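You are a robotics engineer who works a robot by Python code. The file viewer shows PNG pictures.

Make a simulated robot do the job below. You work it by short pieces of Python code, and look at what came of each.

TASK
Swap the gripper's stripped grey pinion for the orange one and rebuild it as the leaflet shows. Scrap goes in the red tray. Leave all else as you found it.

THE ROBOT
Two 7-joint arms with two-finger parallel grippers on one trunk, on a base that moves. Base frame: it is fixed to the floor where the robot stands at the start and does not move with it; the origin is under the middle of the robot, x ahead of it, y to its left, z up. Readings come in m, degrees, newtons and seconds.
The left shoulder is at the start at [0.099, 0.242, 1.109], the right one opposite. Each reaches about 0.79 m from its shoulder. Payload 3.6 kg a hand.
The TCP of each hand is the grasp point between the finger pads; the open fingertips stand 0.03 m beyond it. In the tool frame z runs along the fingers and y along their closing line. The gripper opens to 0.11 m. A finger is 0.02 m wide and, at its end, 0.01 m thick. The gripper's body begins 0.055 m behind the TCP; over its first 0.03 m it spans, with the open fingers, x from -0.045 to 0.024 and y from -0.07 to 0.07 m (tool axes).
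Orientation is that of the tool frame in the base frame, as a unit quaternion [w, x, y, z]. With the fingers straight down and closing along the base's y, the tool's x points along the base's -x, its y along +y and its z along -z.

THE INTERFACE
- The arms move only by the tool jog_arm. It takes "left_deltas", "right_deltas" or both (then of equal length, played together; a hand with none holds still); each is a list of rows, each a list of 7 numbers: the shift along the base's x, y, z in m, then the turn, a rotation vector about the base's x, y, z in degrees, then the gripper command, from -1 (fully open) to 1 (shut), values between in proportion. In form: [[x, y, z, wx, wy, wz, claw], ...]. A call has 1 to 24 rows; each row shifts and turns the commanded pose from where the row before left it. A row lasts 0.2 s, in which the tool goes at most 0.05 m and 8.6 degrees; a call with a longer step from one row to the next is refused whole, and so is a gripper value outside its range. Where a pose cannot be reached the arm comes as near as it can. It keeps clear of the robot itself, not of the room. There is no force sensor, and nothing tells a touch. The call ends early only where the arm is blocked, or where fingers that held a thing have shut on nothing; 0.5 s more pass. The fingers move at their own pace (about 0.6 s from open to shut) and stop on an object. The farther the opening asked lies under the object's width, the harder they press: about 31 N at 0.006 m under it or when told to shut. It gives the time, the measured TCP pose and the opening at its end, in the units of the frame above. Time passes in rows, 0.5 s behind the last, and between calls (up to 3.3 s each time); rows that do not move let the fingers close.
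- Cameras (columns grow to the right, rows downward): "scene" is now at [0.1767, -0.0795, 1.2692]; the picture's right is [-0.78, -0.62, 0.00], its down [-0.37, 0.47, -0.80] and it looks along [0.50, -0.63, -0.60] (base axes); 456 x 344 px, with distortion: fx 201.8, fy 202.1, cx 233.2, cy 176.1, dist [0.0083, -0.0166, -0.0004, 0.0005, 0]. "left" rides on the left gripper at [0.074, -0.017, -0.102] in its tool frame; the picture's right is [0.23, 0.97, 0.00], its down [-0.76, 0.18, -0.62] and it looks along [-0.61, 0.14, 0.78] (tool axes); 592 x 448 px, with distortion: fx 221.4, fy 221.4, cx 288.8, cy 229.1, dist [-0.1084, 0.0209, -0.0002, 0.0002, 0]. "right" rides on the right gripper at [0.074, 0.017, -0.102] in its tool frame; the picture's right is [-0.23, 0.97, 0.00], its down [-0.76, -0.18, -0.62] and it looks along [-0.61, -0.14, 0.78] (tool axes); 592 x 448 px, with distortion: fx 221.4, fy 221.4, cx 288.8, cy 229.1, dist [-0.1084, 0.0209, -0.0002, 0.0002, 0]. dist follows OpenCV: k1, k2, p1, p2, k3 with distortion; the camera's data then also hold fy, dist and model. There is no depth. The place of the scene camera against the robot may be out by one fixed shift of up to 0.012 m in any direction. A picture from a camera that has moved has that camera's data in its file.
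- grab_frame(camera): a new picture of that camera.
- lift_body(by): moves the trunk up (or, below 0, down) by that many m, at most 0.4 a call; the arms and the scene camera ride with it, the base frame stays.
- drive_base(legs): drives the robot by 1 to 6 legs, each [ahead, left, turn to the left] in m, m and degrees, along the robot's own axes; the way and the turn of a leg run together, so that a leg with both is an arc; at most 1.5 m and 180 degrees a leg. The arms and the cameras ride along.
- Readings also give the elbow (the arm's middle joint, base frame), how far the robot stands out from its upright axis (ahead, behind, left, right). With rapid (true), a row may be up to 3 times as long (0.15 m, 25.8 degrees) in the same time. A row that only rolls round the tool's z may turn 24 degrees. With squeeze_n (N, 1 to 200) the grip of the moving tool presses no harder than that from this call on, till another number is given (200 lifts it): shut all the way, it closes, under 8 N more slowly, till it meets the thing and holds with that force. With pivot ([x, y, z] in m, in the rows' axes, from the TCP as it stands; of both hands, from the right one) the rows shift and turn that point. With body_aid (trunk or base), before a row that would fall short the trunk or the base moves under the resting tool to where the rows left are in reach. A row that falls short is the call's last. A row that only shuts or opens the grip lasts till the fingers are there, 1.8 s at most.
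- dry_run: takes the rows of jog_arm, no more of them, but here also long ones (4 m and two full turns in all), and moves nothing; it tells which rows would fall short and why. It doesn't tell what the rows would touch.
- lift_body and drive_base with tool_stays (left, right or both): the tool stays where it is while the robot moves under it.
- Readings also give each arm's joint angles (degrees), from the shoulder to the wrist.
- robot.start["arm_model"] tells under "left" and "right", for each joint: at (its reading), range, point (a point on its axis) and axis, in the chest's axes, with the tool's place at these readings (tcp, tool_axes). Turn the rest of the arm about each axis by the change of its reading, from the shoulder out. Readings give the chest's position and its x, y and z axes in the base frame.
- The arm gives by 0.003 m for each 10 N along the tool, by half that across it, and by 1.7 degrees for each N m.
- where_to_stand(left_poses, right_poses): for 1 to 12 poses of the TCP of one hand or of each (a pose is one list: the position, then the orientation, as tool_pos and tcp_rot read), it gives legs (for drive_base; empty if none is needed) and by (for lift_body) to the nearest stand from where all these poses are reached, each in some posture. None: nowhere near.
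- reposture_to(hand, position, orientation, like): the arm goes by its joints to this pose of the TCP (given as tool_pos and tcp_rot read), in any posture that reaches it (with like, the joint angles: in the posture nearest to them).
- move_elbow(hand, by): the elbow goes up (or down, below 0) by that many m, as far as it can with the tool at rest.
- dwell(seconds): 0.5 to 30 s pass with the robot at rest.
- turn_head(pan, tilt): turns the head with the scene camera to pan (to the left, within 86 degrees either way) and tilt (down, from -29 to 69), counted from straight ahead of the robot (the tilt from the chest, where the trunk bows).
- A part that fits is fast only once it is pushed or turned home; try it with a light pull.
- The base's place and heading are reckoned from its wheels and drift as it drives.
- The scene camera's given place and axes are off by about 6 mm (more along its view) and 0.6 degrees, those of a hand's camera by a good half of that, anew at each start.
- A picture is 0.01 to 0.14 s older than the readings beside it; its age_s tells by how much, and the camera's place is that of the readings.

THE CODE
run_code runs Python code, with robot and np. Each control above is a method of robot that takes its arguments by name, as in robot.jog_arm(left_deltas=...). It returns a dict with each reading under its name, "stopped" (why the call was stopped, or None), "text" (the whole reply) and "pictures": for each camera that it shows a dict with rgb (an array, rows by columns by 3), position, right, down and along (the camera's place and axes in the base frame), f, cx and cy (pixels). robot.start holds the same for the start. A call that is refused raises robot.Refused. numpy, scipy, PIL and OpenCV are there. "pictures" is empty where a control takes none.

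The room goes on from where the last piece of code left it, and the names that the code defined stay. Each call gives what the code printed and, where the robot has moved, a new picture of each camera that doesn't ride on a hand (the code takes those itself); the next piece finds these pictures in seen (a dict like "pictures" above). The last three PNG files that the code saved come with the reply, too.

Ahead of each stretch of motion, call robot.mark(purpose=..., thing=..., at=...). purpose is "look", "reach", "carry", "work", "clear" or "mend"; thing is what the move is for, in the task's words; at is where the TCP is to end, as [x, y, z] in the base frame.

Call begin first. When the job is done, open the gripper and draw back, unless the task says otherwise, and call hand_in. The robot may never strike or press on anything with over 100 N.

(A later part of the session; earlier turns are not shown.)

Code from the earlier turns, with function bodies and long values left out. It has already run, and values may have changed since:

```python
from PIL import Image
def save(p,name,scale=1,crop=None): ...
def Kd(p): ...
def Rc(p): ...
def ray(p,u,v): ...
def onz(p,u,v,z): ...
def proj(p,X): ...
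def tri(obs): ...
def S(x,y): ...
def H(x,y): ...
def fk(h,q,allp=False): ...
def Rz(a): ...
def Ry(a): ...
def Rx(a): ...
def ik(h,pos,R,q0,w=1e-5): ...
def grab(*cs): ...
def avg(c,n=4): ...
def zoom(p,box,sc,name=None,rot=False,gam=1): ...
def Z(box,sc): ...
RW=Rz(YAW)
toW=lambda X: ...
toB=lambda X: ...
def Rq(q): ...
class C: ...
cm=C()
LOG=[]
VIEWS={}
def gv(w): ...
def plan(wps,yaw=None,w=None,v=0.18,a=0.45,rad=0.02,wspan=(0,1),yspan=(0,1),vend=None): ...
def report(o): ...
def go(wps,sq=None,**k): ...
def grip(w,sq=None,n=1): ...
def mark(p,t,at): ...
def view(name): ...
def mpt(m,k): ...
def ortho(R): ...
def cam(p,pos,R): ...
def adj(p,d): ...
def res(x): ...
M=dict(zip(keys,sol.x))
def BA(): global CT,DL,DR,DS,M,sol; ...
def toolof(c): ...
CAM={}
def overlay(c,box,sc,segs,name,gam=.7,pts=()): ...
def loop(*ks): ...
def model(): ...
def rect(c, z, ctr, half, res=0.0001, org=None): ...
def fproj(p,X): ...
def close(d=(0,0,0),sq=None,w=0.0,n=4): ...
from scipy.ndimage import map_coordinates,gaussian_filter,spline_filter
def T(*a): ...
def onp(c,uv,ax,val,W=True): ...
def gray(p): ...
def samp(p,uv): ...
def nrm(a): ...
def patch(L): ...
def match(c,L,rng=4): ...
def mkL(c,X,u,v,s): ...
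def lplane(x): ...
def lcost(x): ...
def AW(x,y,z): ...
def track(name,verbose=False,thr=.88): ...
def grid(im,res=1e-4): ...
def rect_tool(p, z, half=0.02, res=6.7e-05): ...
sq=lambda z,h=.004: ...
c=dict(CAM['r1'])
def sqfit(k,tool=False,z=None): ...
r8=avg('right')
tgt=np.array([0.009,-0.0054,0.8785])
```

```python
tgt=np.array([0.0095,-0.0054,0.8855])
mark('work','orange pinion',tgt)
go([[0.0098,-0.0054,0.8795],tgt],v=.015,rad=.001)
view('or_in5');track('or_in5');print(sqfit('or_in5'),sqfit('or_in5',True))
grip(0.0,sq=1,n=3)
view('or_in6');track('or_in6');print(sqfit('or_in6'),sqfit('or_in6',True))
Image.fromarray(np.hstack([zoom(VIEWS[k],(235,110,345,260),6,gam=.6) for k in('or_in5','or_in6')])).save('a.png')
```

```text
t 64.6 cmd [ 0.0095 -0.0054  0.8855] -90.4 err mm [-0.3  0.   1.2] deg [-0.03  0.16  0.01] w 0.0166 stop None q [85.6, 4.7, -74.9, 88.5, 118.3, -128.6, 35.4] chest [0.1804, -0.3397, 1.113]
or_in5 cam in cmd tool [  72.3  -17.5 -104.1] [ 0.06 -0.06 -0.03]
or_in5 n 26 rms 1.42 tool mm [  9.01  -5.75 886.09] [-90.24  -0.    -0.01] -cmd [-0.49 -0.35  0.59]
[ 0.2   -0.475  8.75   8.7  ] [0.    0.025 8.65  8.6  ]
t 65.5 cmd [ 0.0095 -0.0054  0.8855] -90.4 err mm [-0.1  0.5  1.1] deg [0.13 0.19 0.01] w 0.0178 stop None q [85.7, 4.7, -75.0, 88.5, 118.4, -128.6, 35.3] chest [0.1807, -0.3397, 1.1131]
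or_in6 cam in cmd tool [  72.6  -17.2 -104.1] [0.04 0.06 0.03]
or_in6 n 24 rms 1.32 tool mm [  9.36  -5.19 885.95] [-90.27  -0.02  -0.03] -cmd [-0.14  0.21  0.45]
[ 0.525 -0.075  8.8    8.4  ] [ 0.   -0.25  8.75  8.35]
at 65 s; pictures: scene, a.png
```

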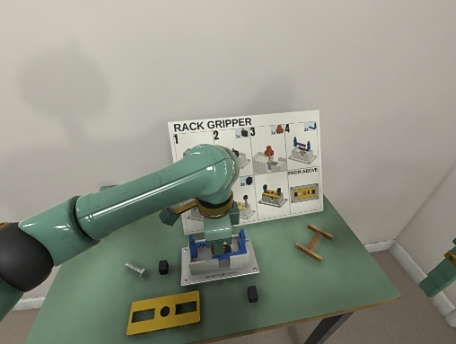

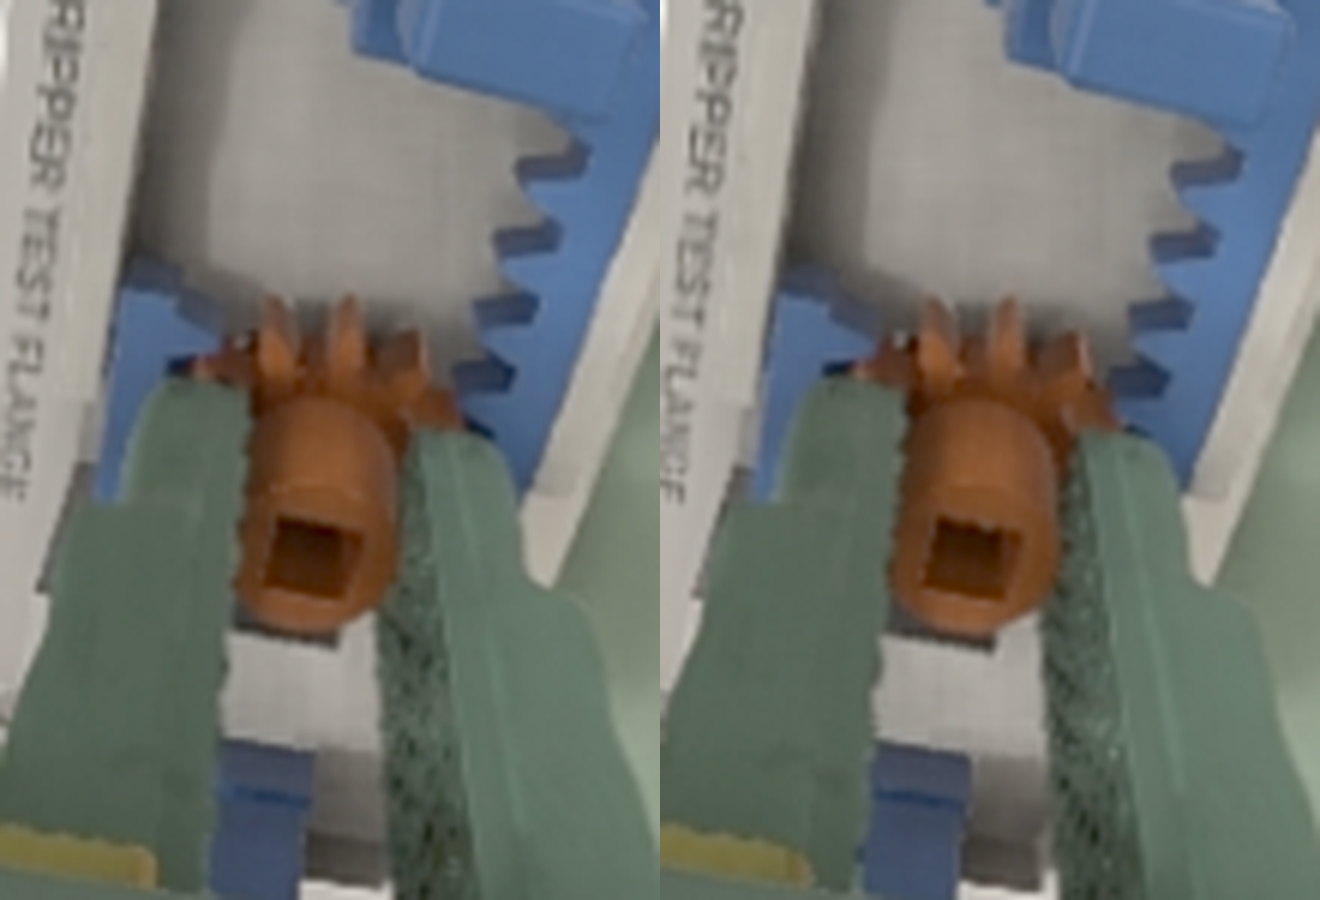

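```python
tgt=np.array([0.0095,-0.0056,0.8905])
mark('work','orange pinion',tgt)
go([tgt],v=.01)
view('or_pull3');track('or_pull3');print(sqfit('or_pull3'),sqfit('or_pull3',True))
Image.fromarray(np.hstack([zoom(VIEWS[k],(235,110,345,260),6,gam=.6) for k in('or_in6','or_pull3')])).save('a.png')
r8=avg('right');c['rgb']=r8['rgb'];overlay(c,(522,205,582,255),16,[sq(.8702)],'b.png')
```

```text
t 66.5 cmd [ 0.0095 -0.0056  0.8905] -90.4 err mm [-1.2 -0.2 -1. ] deg [0.22 0.12 0.1 ] w 0.0175 stop None q [86.4, 4.7, -75.2, 88.6, 119.1, -128.8, 35.8] chest [0.1808, -0.3397, 1.1131]
or_pull3 cam in cmd tool [  73.4  -19.  -102.5] [-0.06  0.25 -0.06]
or_pull3 n 30 rms 1.14 tool mm [  9.02  -5.51 889.51] [-90.26  -0.18   0.21] -cmd [-0.48  0.09 -0.99]
[ 0.675 -2.25   9.     9.05 ] [-0.025 -0.05   8.7    8.75 ]
at 67 s; pictures: scene, a.png, b.png
```

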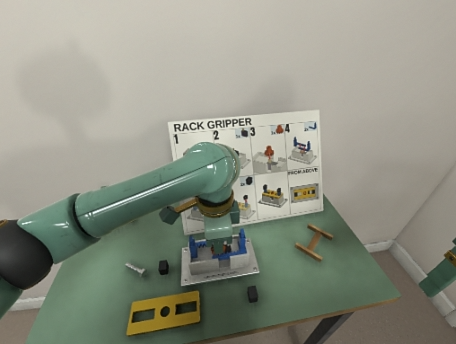

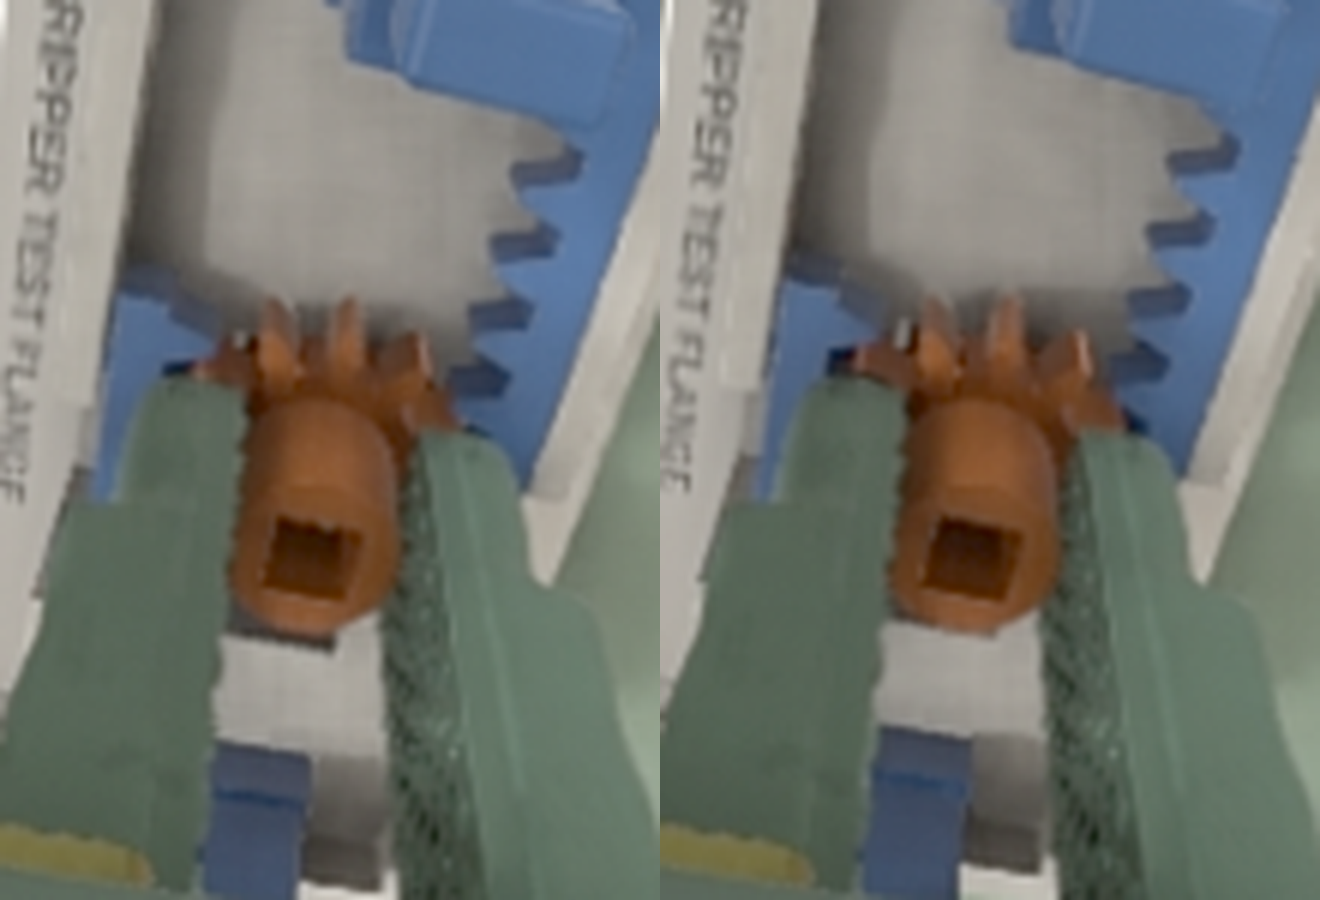

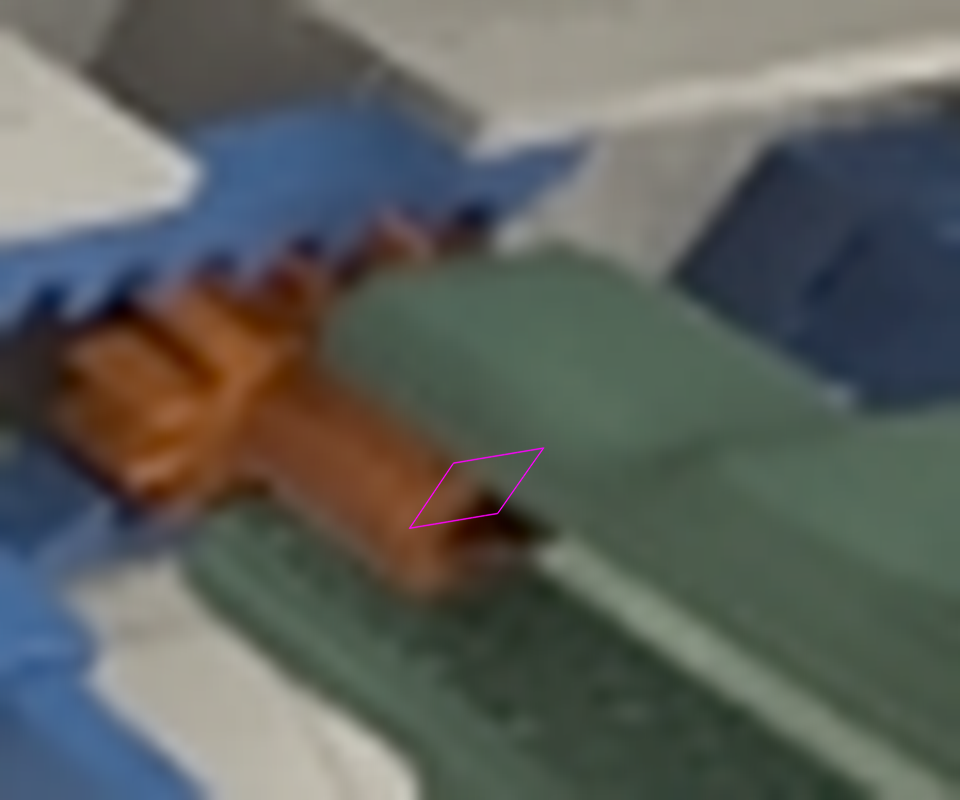

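```python
for k in('v2','v3','capL_grip','capR_pre','capR_grip','capR_up','cov_pre','cov_grip','pin_above','pin_pre','pin_grip'): print(k,'hub',sqfit(k))
def shift(ref,ks,X,s=.006):
    L=mkL(CAM[ref],X,(1,0,0),(0,1,0),s);out=[]
    for k in ks:
        m=match(CAM[k],L);out.append((k,((toW(onz(CAM[k],*m[0],X[2]))-X)[:2]*1e3).round(2).tolist(),round(m[1],2)) if m else (k,None))
    return out
ks=['pin_above','pin_grip','pin_up','or_up','or_in1','or_in3','or_pull','or_up2','or_in4','or_in6','or_pull3']
print('left rack',shift('pin_pre',ks,AW(.016,.028,.85)))
print('right rack',shift('pin_pre',ks,AW(-.02,.015,.85),.004))
print('housing notch',shift('pin_pre',ks,AW(-.026,.004,.852),.003))
print('cover slot',shift('cov_pre',['v2','cov_grip'],AW(-.0095,.02,.8609),.004),shift('cov_pre',['v2','v3','capL_up','capR_pre','capR_grip','capR_up','cov_grip'],AW(.0095,-.02,.8609),.004))
Image.fromarray(np.vstack([np.hstack([grid(rect(CAM[k],.85,(M['cx'],M['cy']),(.032,.035),1e-4)) for k in ks]) for ks in(('pin_pre','or_up'),('or_in4','or_in6'))])).save('a.png')
```

```text
v2 hub [ 0.025 -0.65   8.6    8.35 ]
v3 hub [-0.175 -0.7    8.2    8.55 ]
capL_grip hub [-0.15 -0.75  8.25  8.45]
capR_pre hub [ 0.225 -0.9    8.8    8.85 ]
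capR_grip hub [ 0.2  -1.    8.85  8.85]
capR_up hub [ 0.125 -0.95   8.8    8.65 ]
cov_pre hub [-0.075 -0.85   8.8    8.65 ]
cov_grip hub [ 0.3  -0.7   8.95  8.55]
pin_above hub [ 0.675 -0.4    8.8    8.35 ]
pin_pre hub [ 0.75  -0.425  8.75   8.5  ]
pin_grip hub [ 0.725 -0.4    8.9    8.55 ]
left rack [('pin_above', [0.18, -0.21], 0.96), ('pin_grip', [-0.01, 0.01], 0.98), ('pin_up', [0.09, -0.03], 0.98), ('or_up', [0.12, -0.05], 0.98), ('or_in1', [-0.08, -0.84], 0.98), ('or_in3', [-0.07, -0.6], 0.98), ('or_pull', [-0.12, -0.79], 0.98), ('or_up2', [0.09, -0.8], 0.98), ('or_in4', [-0.11, -0.58], 0.98), ('or_in6', [-0.02, -0.59], 0.98), ('or_pull3', [-0.13, -0.67], 0.99)]
right rack [('pin_above', [0.09, -0.02], 0.87), ('pin_grip', [0.04, 0.15], 0.94), ('pin_up', [0.01, -0.09], 0.93), ('or_up', [0.15, -0.06], 0.92), ('or_in1', [-0.02, 0.04], 0.95), ('or_in3', [-0.07, 0.05], 0.95), ('or_pull', [-0.02, -0.27], 0.88), ('or_up2', [0.06, -0.1], 0.9), ('or_in4', [-0.16, -0.1], 0.88), ('or_in6', [-0.03, -0.16], 0.84), ('or_pull3', [-0.09, -0.13], 0.84)]
housing notch [('pin_above', [3.37, 6.48], 0.64), ('pin_grip', [3.61, 0.75], 0.54), ('pin_up', [3.4, 6.95], 0.65), ('or_up', [3.19, 6.59], 0.67), ('or_in1', [1.8, -2.7], 0.61), ('or_in3', [4.23, 0.01], 0.74), ('or_pull', [2.42, -2.51], 0.49), ('or_up2', [3.24, 2.45], 0.58), ('or_in4', [3.53, 2.65], 0.73), ('or_in6', [3.21, -1.51], 0.55), ('or_pull3', [3.2, 6.41], 0.71)]
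cover slot [('v2', [0.18, 0.02], 0.94), ('cov_grip', [0.84, 0.15], 0.99)] [('v2', [0.2, -0.09], 0.96), ('v3', [-0.0, 0.01], 0.96), ('capL_up', [-0.02, 0.14], 0.98), ('capR_pre', [0.1, -0.14], 0.89), ('capR_grip', [0.13, -0.23], 0.9), ('capR_up', [0.02, -0.22], 0.93), ('cov_grip', [0.91, 0.07], 0.99)]
at 67 s; pictures: a.png
```

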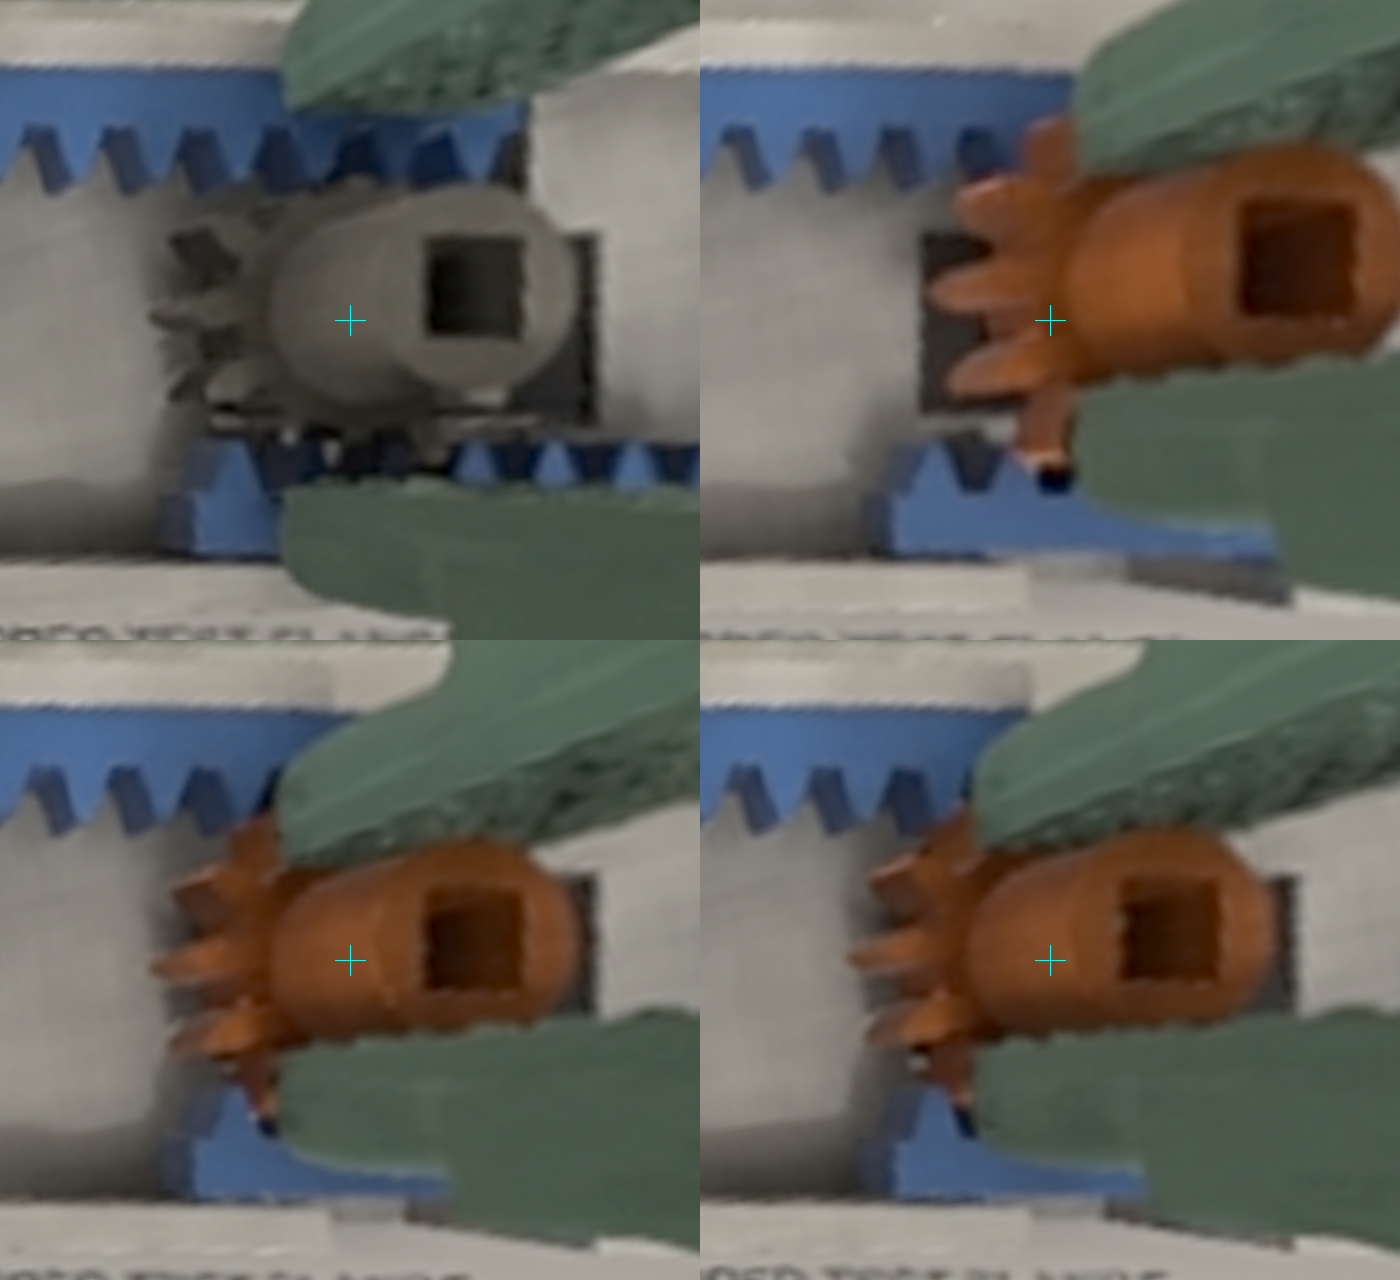

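```python
tgt=np.array([0.0094,-0.0059,0.884])
mark('work','orange pinion',tgt)
go([tgt],v=.01,sq=200)
view('or_in7');track('or_in7');print(sqfit('or_in7'),sqfit('or_in7',True))
mark('clear','orange pinion',tgt+[0,0,.002])
close((0,0,.002),w=0.034)
view('or_rel');track('or_rel');print(sqfit('or_rel'))
Image.fromarray(np.hstack([zoom(VIEWS[k],(235,110,345,260),6,gam=.6) for k in('pin_pre','or_rel')])).save('a.png')
r8=avg('right');c['rgb']=r8['rgb'];overlay(c,(522,205,582,255),16,[sq(.8702)],'b.png')
```

```text
t 67.7 cmd [ 0.0094 -0.0059  0.884 ] -90.4 err mm [-0.   0.1  2.8] deg [ 0.38  0.15 -0.15] w 0.0164 stop None q [84.9, 4.3, -74.1, 88.2, 118.3, -130.1, 35.9] chest [0.1803, -0.3394, 1.1135]
or_in7 cam in cmd tool [  75.1  -17.1 -105. ] [0.02 0.17 0.03]
or_in7 n 28 rms 1.52 tool mm [  9.56  -5.44 885.89] [-90.27  -0.09   0.21] -cmd [0.16 0.46 1.89]
[ 0.775 -0.125  8.8    8.6  ] [ 0.   -0.15  8.75  8.55]
t 68.4 cmd [ 0.0094 -0.0059  0.886 ] -90.4 err mm [-0.2 -1.6 -0.9] deg [ 0.38  0.15 -0.15] w 0.0336 stop None q [84.8, 4.1, -74.2, 88.0, 118.1, -130.0, 35.8] chest [0.1808, -0.3397, 1.1133]
or_rel cam in cmd tool [  73.5  -17.8 -100.9] [-0.01  0.24  0.06]
or_rel n 26 rms 3.96 tool mm [ 10.05  -6.59 884.36] [-90.29  -0.03   0.26] -cmd [ 0.65 -0.69 -1.64]
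[ 0.85 -0.5   8.75  8.65]
at 68 s; pictures: scene, a.png, b.png
```

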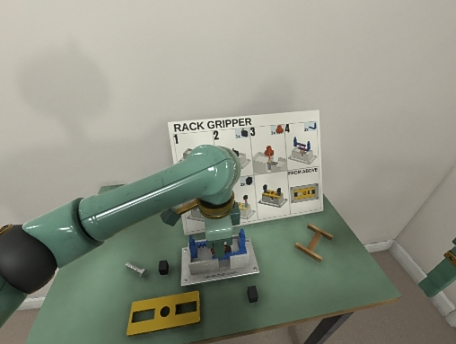

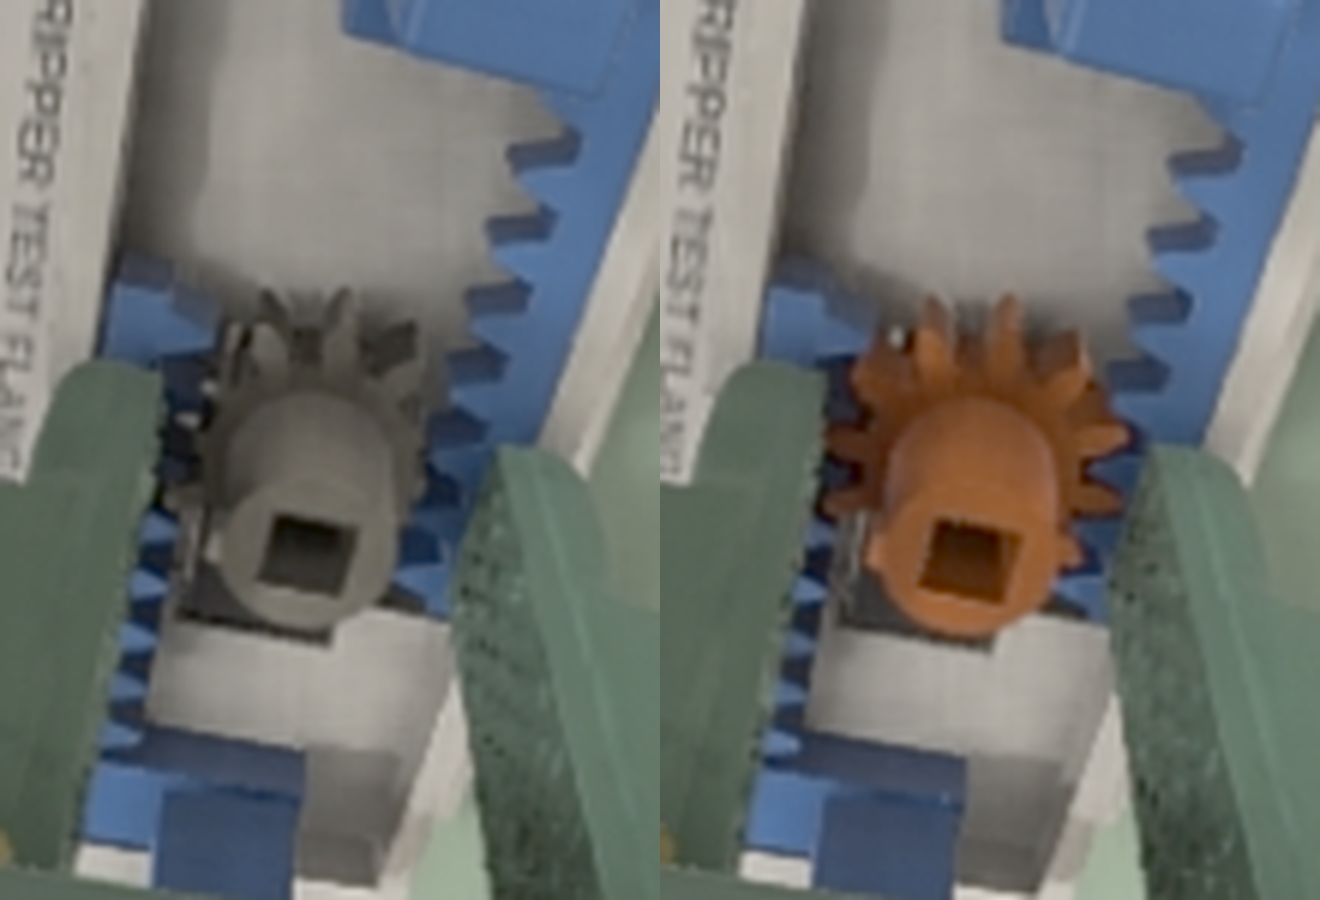

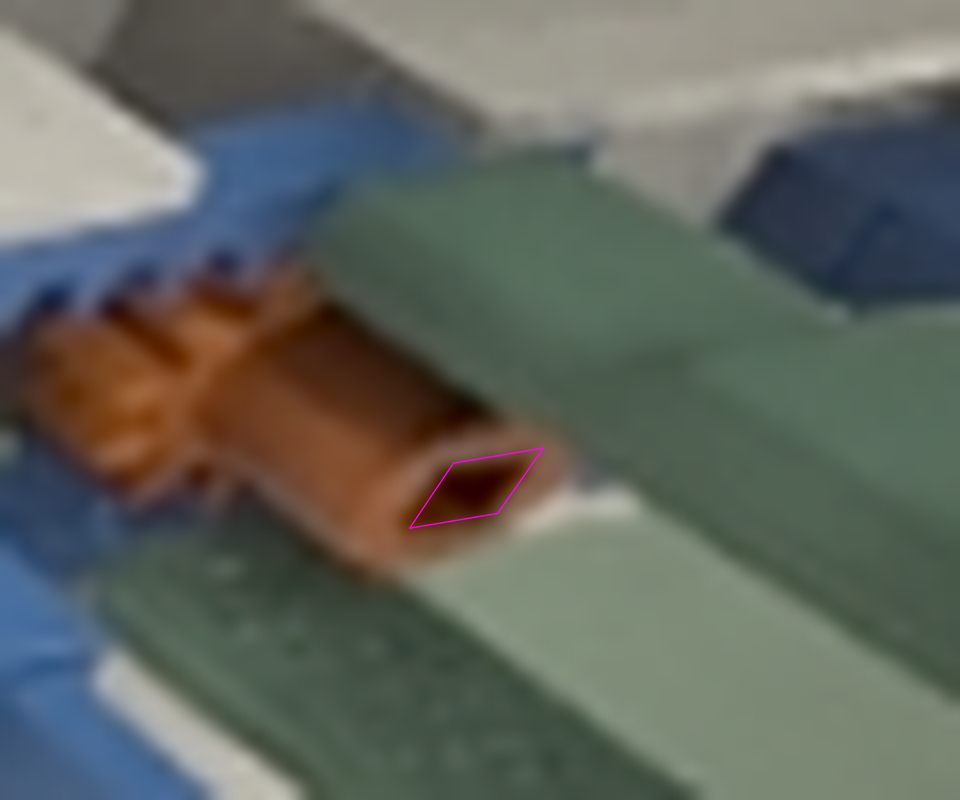

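```python
tgt=np.array([-0.0845,0.115,0.8325])
mark('reach','yellow cover of the gripper',tgt)
go([[0.0094,-0.0059,0.945],[-0.06,0.03,0.945],[-0.0845,0.115,0.89],tgt],rad=.035,w=0.074,wspan=(.3,.7))
p=view('cov_pre2');track('cov_pre2')
def toolshift(ref,k,pts,z,s=.004):
    # shift of features in the tool frame (mm) between two hand pictures
    ca=dict(CT);cb=dict(CT)
    for c_,n_ in((ca,ref),(cb,k)):
        c_.pop('g',None);c_['rgb']=VIEWS[n_]['rgb']
        yl=c_['rgb'].astype(float)@YW;c_['g']=spline_filter(gaussian_filter(yl,.6))
    out=[]
    for x,y in pts:
        X=toW([x,y,z]);L=mkL(ca,X,RW.T@[1,0,0],RW.T@[0,1,0],s);m=match(cb,L,6)
        out.append([*((onz(cb,*m[0],z)-[x,y,z])[:2]*1e3),m[1]])
    return np.array(out).round(2)
YW=np.array([.7,.5,-1.0]);CP_=[(.063,.0095),(.063,-.0095),(.02,.0095),(.02,-.0095),(-.02,.0095),(-.02,-.0095),(.066,-.027),(.066,.027)]
print(toolshift('cov_down','cov_pre2',CP_,.0228));print(toolshift('cov_grip','cov_down',CP_,.0228))
Image.fromarray(np.hstack([zoom(VIEWS[k],(190,40,400,280),3,gam=.7) for k in('cov_rel','cov_pre2')])).save('a.png')
```

```text
t 71.2 cmd [-0.0845  0.115   0.8325] -90.4 err mm [-0.4 -0.1 -0.4] deg [-0.16 -0.03  0.01] w 0.0738 stop None q [73.5, 29.4, -77.1, 123.3, 112.1, -126.8, 43.2] chest [0.1806, -0.3395, 1.1135]
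cov_pre2 cam in cmd tool [  74.4  -17.5 -100.1] [-0.07 -0.22 -0.07]
cov_pre2 n 8 rms 3.25 tool mm [-86.31 116.9  830.33] [-90.5   -0.21  -0.25] -cmd [-1.81  1.9  -2.17]
[[-0.79  0.74  1.  ]
 [-0.8   0.86  1.  ]
 [-0.45  0.75  1.  ]
 [-0.57  0.86  0.99]
 [-0.01  0.63  1.  ]
 [-0.07  0.89  1.  ]
 [-0.93  1.03  1.  ]
 [-0.87  0.49  1.  ]]
[[ 0.84 -4.63  0.74]
 [ 0.08 -0.08  0.96]
 [ 0.06  0.21  0.99]
 [-0.13  0.03  0.99]
 [-0.17  0.29  1.  ]
 [ 0.   -0.03  1.  ]
 [ 0.13 -0.1   1.  ]
 [-0.02 -0.05  0.99]]
at 71 s; pictures: scene, a.png
```

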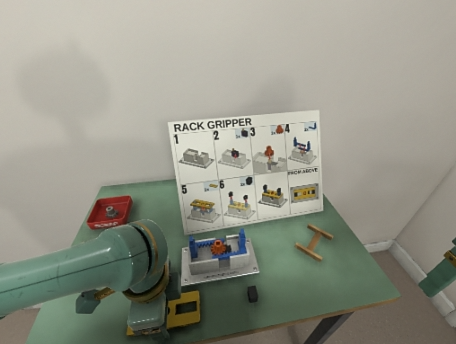

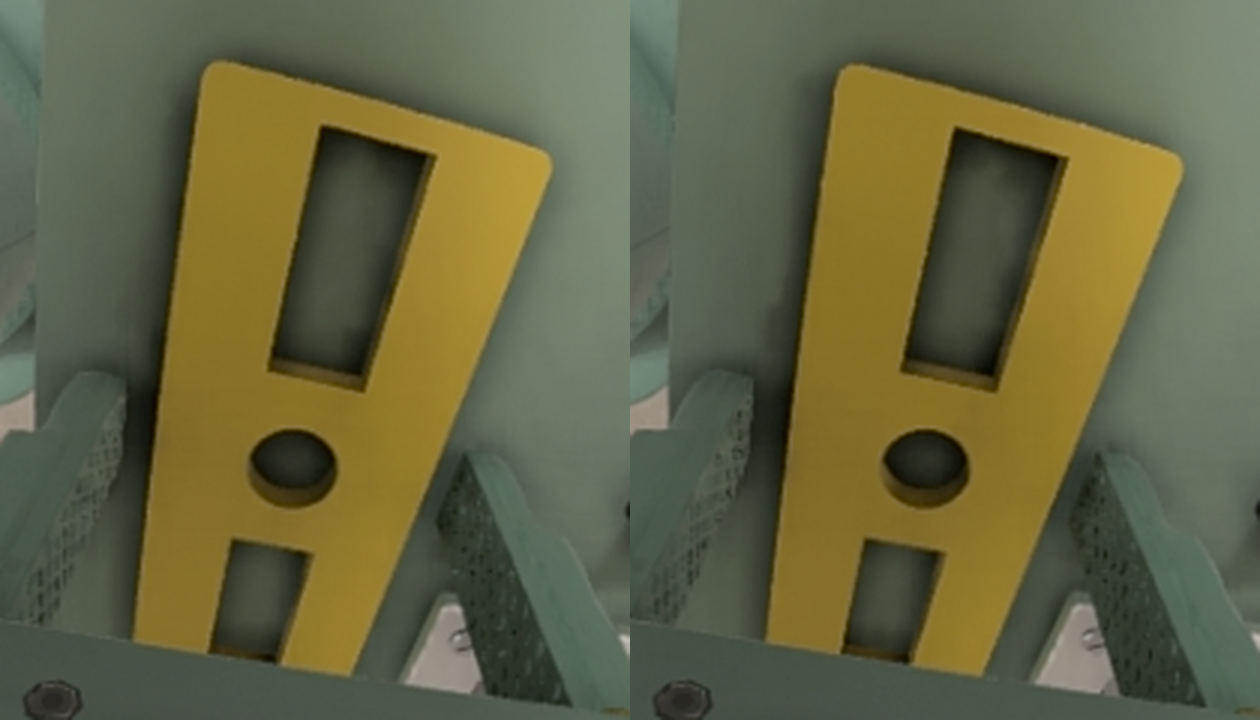

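```python
close((.0008,-.0008,-.0008))
view('cov_grip2');print(toolshift('cov_down','cov_grip2',CP_,.0228))
tgt=np.array([0.0094,-0.0061,0.943])
mark('carry','yellow cover of the gripper',tgt)
go([[cm.p[0],cm.p[1],0.96],[0.0094,-0.0061,0.96],tgt],rad=.045)
p=view('cov_ab');track('cov_ab');print(toolshift('cov_up2','cov_ab',CP_,.0228))
Image.fromarray(np.hstack([zoom(VIEWS[k],(225,40,385,280),4,gam=.7) for k in('cov_up2','cov_ab')])).save('a.png')
r8=avg('right');zoom(r8,(480,175,592,305),8,'b.png',gam=0.7)
```

```text
t 72.4 cmd [-0.0837  0.1142  0.8317] -90.4 err mm [ 0.1 -0.8 -1.9] deg [-0.09  0.07  0.01] w 0.0571 stop None q [73.4, 29.3, -77.1, 122.8, 112.0, -126.7, 42.8] chest [0.1807, -0.3396, 1.1135]
cov_grip2 cam in cmd tool [  75.2  -16.4 -100.6] [ 0.   -0.13  0.02]
[[-0.67  0.15  1.  ]
 [-0.71  0.16  1.  ]
 [-0.6   0.11  1.  ]
 [-0.67  0.1   1.  ]
 [-0.43  0.07  1.  ]
 [-0.45  0.23  1.  ]
 [-0.74  0.19  1.  ]
 [-0.76 -0.03  1.  ]]
t 75.3 cmd [ 0.0094 -0.0061  0.943 ] -90.4 err mm [-0.4 -1.1  0.2] deg [-0.09  0.07  0.01] w 0.0571 stop None q [93.5, 4.4, -74.1, 88.6, 128.4, -132.1, 39.7] chest [0.1807, -0.3397, 1.1134]
cov_ab cam in cmd tool [  72.7  -18.1 -102.1] [-0.06 -0.17 -0.01]
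cov_ab n 29 rms 0.62 tool mm [  9.02  -6.97 943.4 ] [-90.3   -0.08  -0.1 ] -cmd [-0.38 -0.87  0.4 ]
[[-0.72  0.12  1.  ]
 [-0.72  0.05  1.  ]
 [-0.73 -0.09  1.  ]
 [-1.24  0.07  0.97]
 [-0.51 -0.01  1.  ]
 [-0.57  0.12  1.  ]
 [-0.72  0.19  1.  ]
 [-0.79 -0.07  1.  ]]
at 75 s; pictures: scene, a.png, b.png
```

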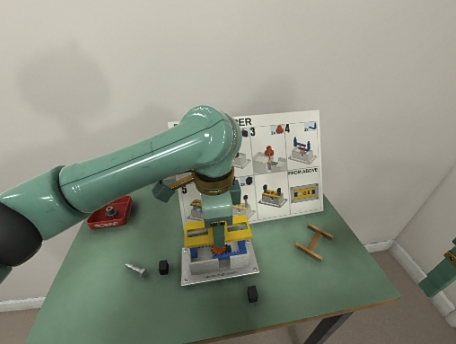

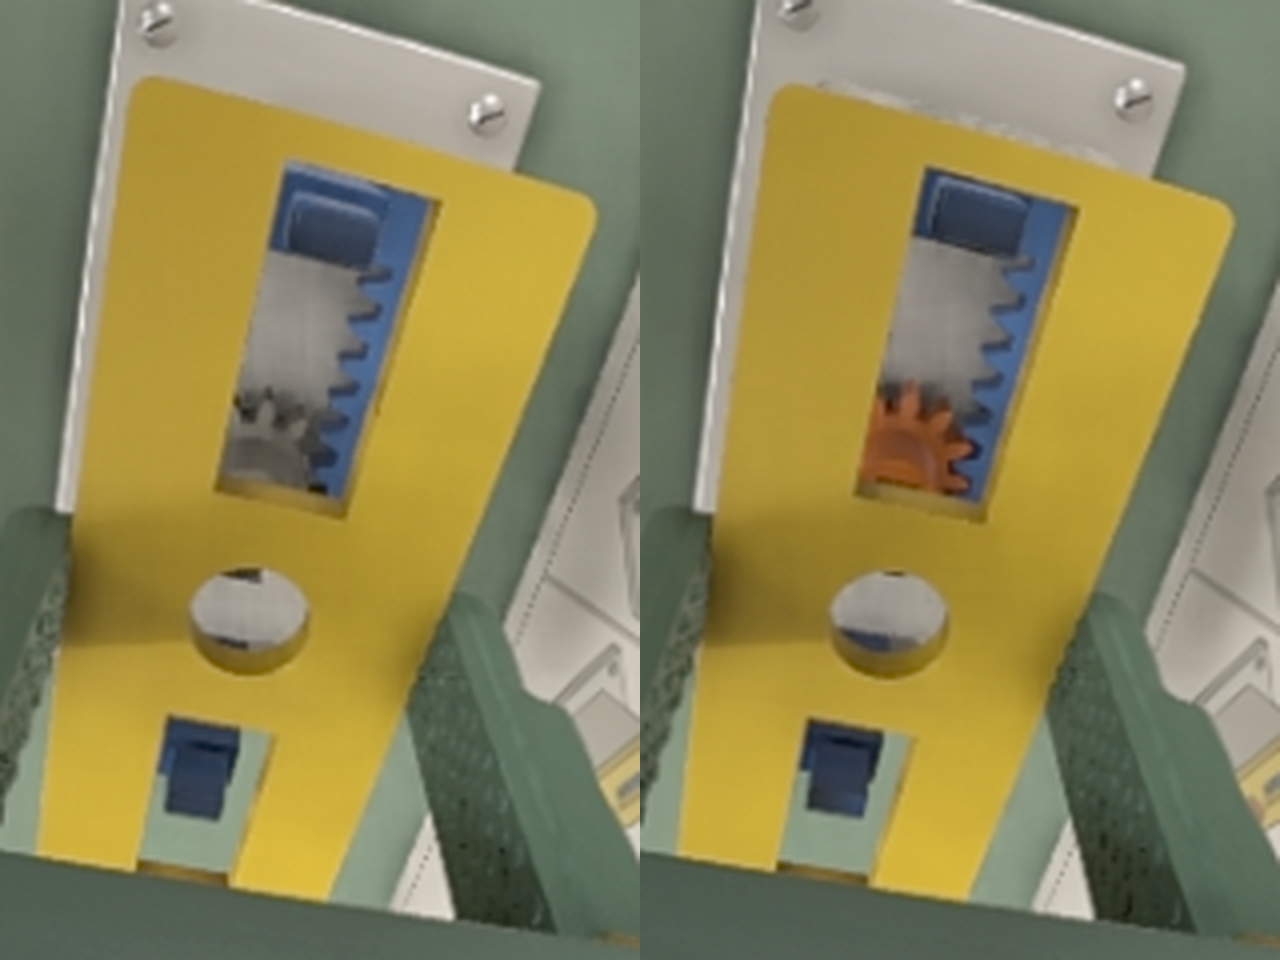

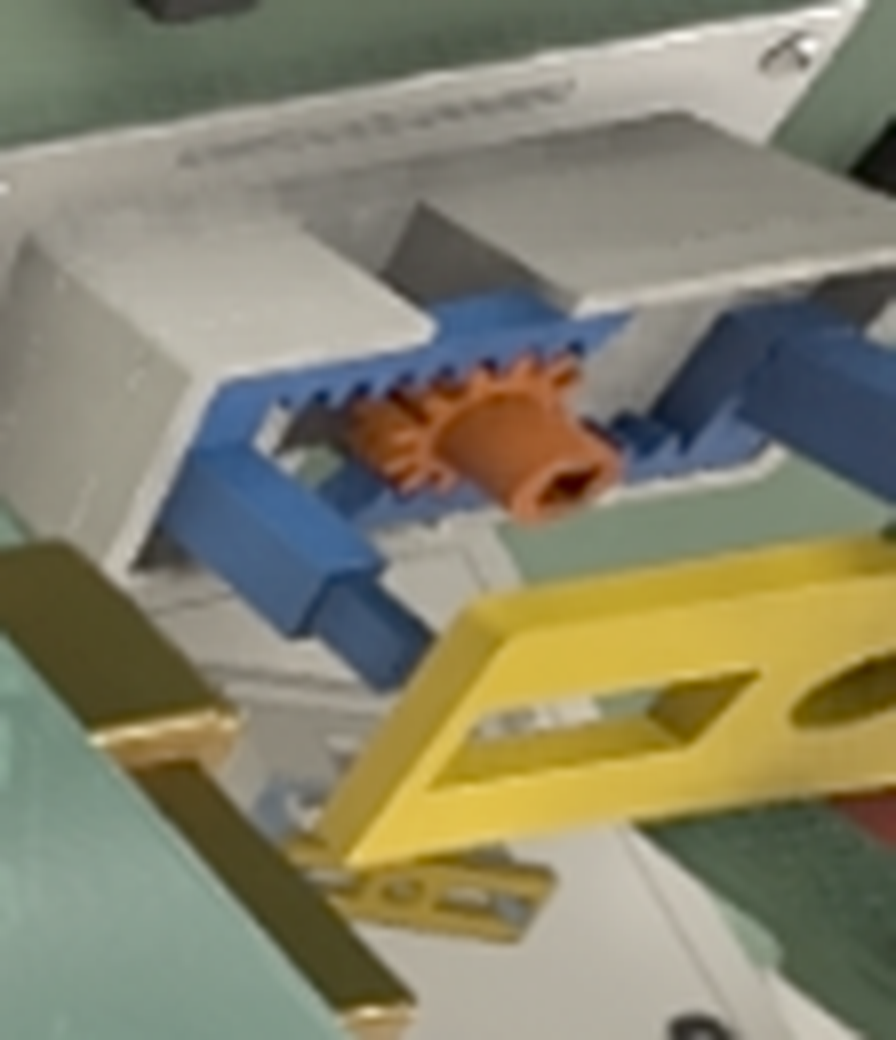

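```python
tgt=np.array([0.0097,-0.0048,0.9235])
mark('carry','yellow cover of the gripper',tgt)
go([[0.0097,-0.0048,0.938],tgt],v=.03,rad=.002)
p=view('cov_in1');track('cov_in1');print(toolshift('cov_ab','cov_in1',CP_,.0228)[[2,5,6,7]])
Image.fromarray(np.hstack([zoom(VIEWS[k],(255,60,355,280),6,gam=.7) for k in('cov_up1','cov_in1')])).save('a.png')
r8=avg('right');zoom(r8,(480,195,592,295),10,'b.png',gam=0.7)
```

```text
t 76.7 cmd [ 0.0097 -0.0048  0.9235] -90.4 err mm [-0.6 -0.9  0.6] deg [-0.09  0.07  0.01] w 0.0571 stop None q [90.6, 4.8, -74.4, 89.1, 124.8, -130.9, 38.3] chest [0.1807, -0.3397, 1.1134]
cov_in1 cam in cmd tool [  73.7  -17.8 -102. ] [-0.16 -0.1  -0.05]
cov_in1 n 28 rms 1.79 tool mm [  9.35  -5.14 922.46] [-90.31  -0.11  -0.13] -cmd [-0.35 -0.34 -1.04]
[[-0.5   0.47  0.96]
 [-0.04  0.02  1.  ]
 [ 0.   -0.    1.  ]
 [ 0.01 -0.02  1.  ]]
at 77 s; pictures: scene, a.png, b.png
```

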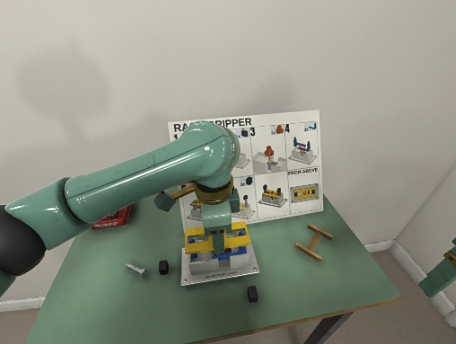

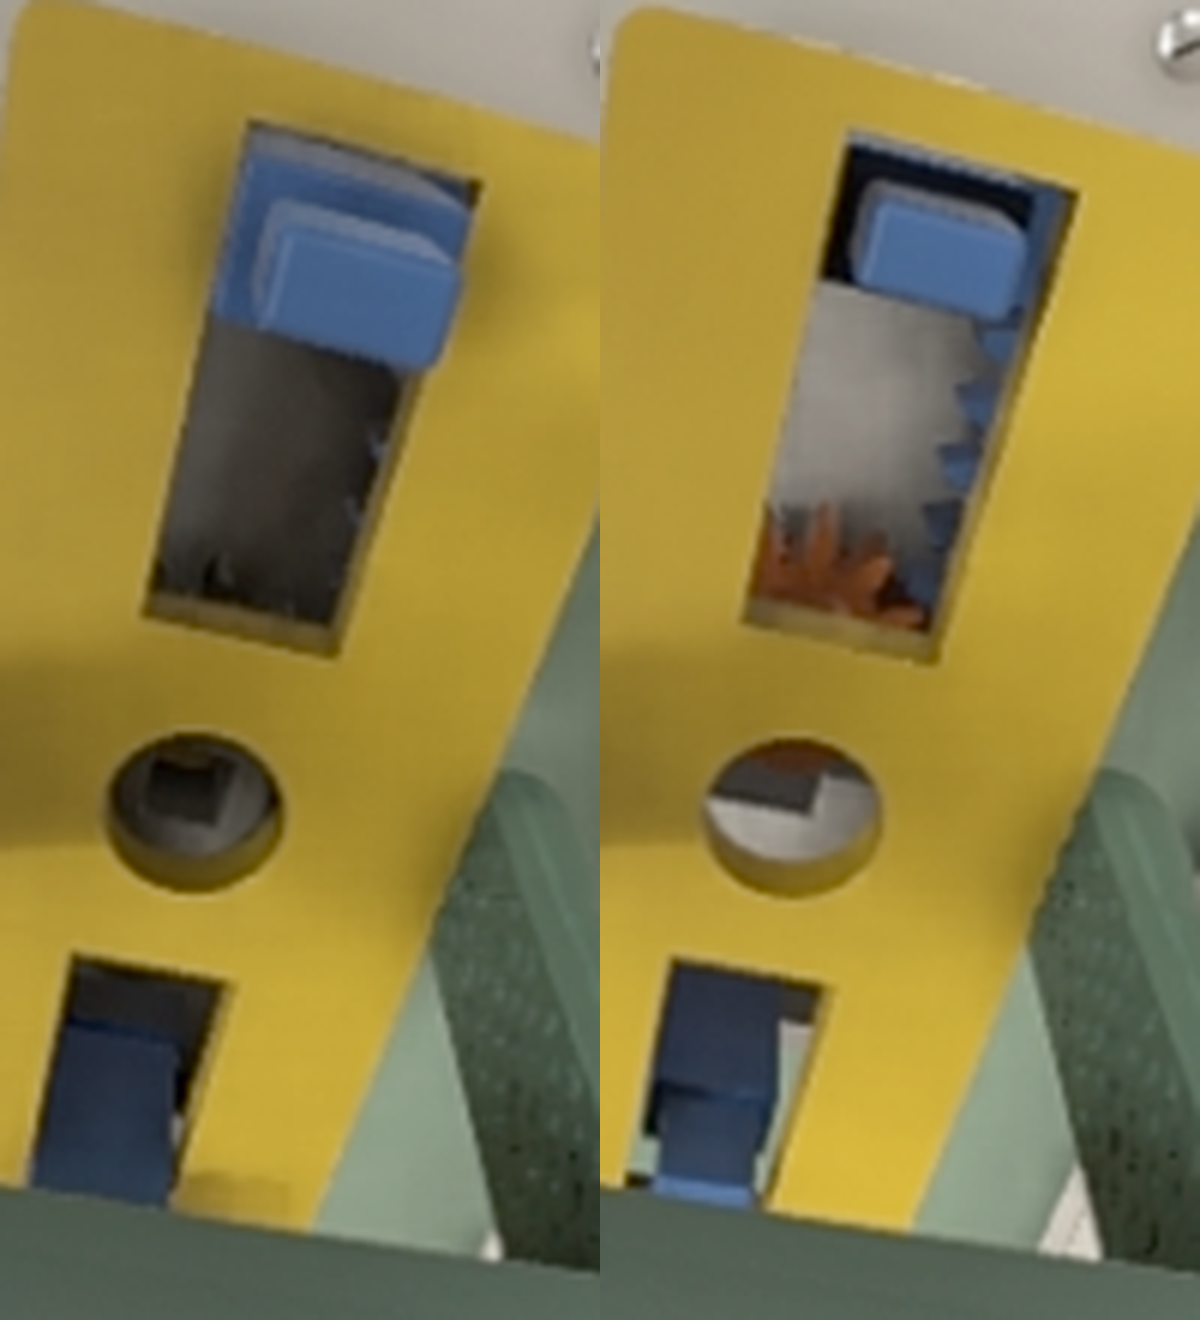

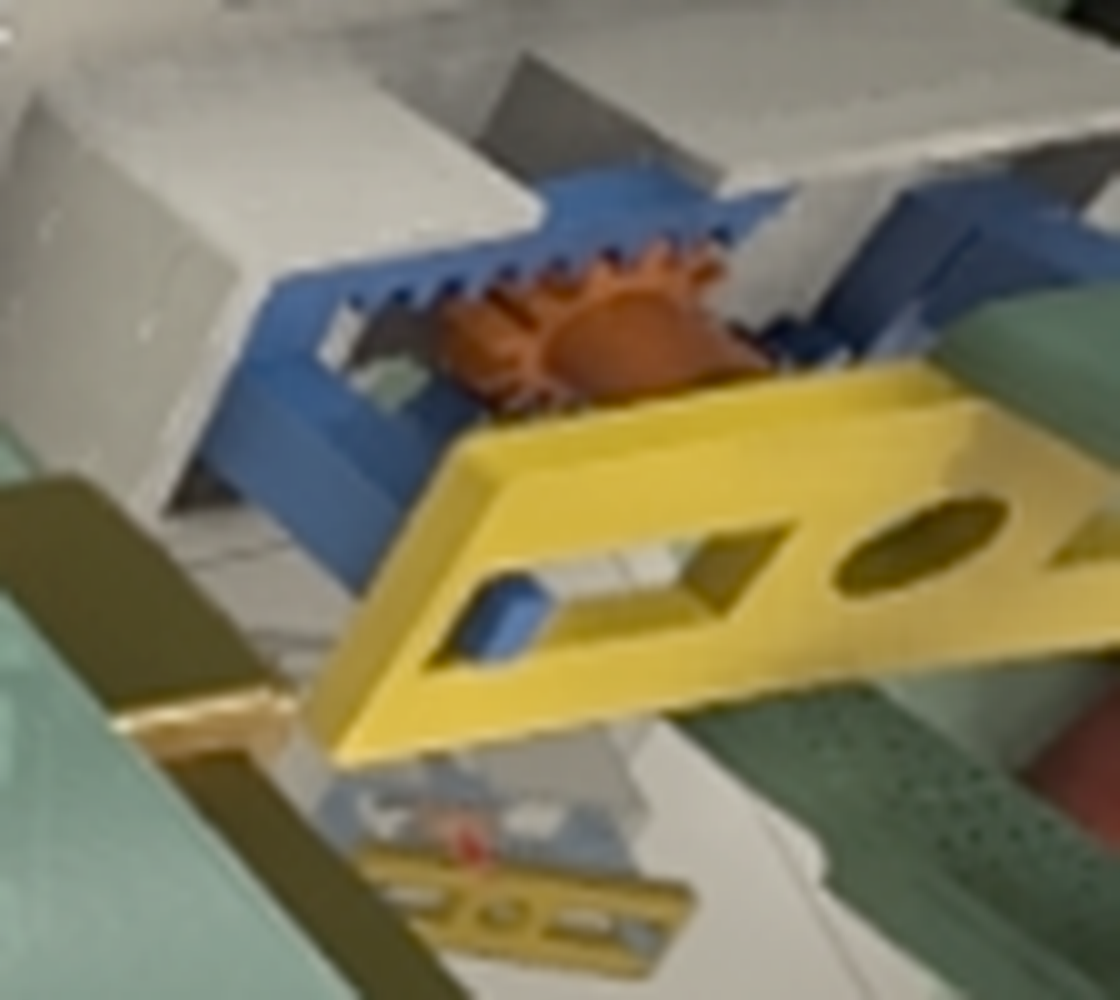

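```python
mark('work','yellow cover of the gripper',[0.0096,-0.0051,0.884])
for nm,tgt in(('cov_in2',[0.0097,-0.0051,0.915]),('cov_in3',[0.0098,-0.0051,0.898])):
    go([tgt],v=.025)
    view(nm);t=track(nm);sh=toolshift('cov_ab',nm,CP_,.0228)[[5,6,7]];print(sh)
    if t[0][2]-cm.p[2]>.001 or np.abs(sh[1:,:2]).max()>.3: print('caught?');break
zoom(VIEWS[nm],(225,40,385,280),5,'a.png',gam=.7)
r8=avg('right');zoom(r8,(480,175,592,285),10,'b.png',gam=0.7)
```

```text
t 77.8 cmd [ 0.0097 -0.0051  0.915 ] -90.4 err mm [-0.3 -0.3 -0.6] deg [-0.09  0.07  0.01] w 0.0571 stop None q [89.4, 4.7, -74.5, 88.9, 123.3, -130.4, 37.6] chest [0.1807, -0.3397, 1.1134]
cov_in2 cam in cmd tool [  73.2  -17.2 -101. ] [-0.01 -0.14 -0.05]
cov_in2 n 25 rms 0.66 tool mm [  9.72  -5.51 914.24] [-90.3   -0.03  -0.07] -cmd [ 0.02 -0.41 -0.76]
[[-0.04 -0.    1.  ]
 [ 0.05  0.01  1.  ]
 [-0.   -0.02  1.  ]]
t 79.2 cmd [ 0.0098 -0.0051  0.898 ] -90.4 err mm [-0.1  1.   4.5] deg [-0.32 -0.06  0.01] w 0.0571 stop None q [87.5, 5.1, -74.6, 89.2, 120.6, -129.4, 36.4] chest [0.1809, -0.3405, 1.1144]
cov_in3 cam in cmd tool [  74.6  -19.3 -104.7] [-0.2  -0.2  -0.02]
cov_in3 n 25 rms 0.75 tool mm [  9.41  -3.92 901.01] [-90.25  -0.28  -0.17] -cmd [-0.39  1.18  3.01]
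[[-0.03  0.01  1.  ]
 [ 0.07 -0.02  1.  ]
 [ 0.    0.03  1.  ]]
caught?
at 79 s; pictures: scene, a.png, b.png
```

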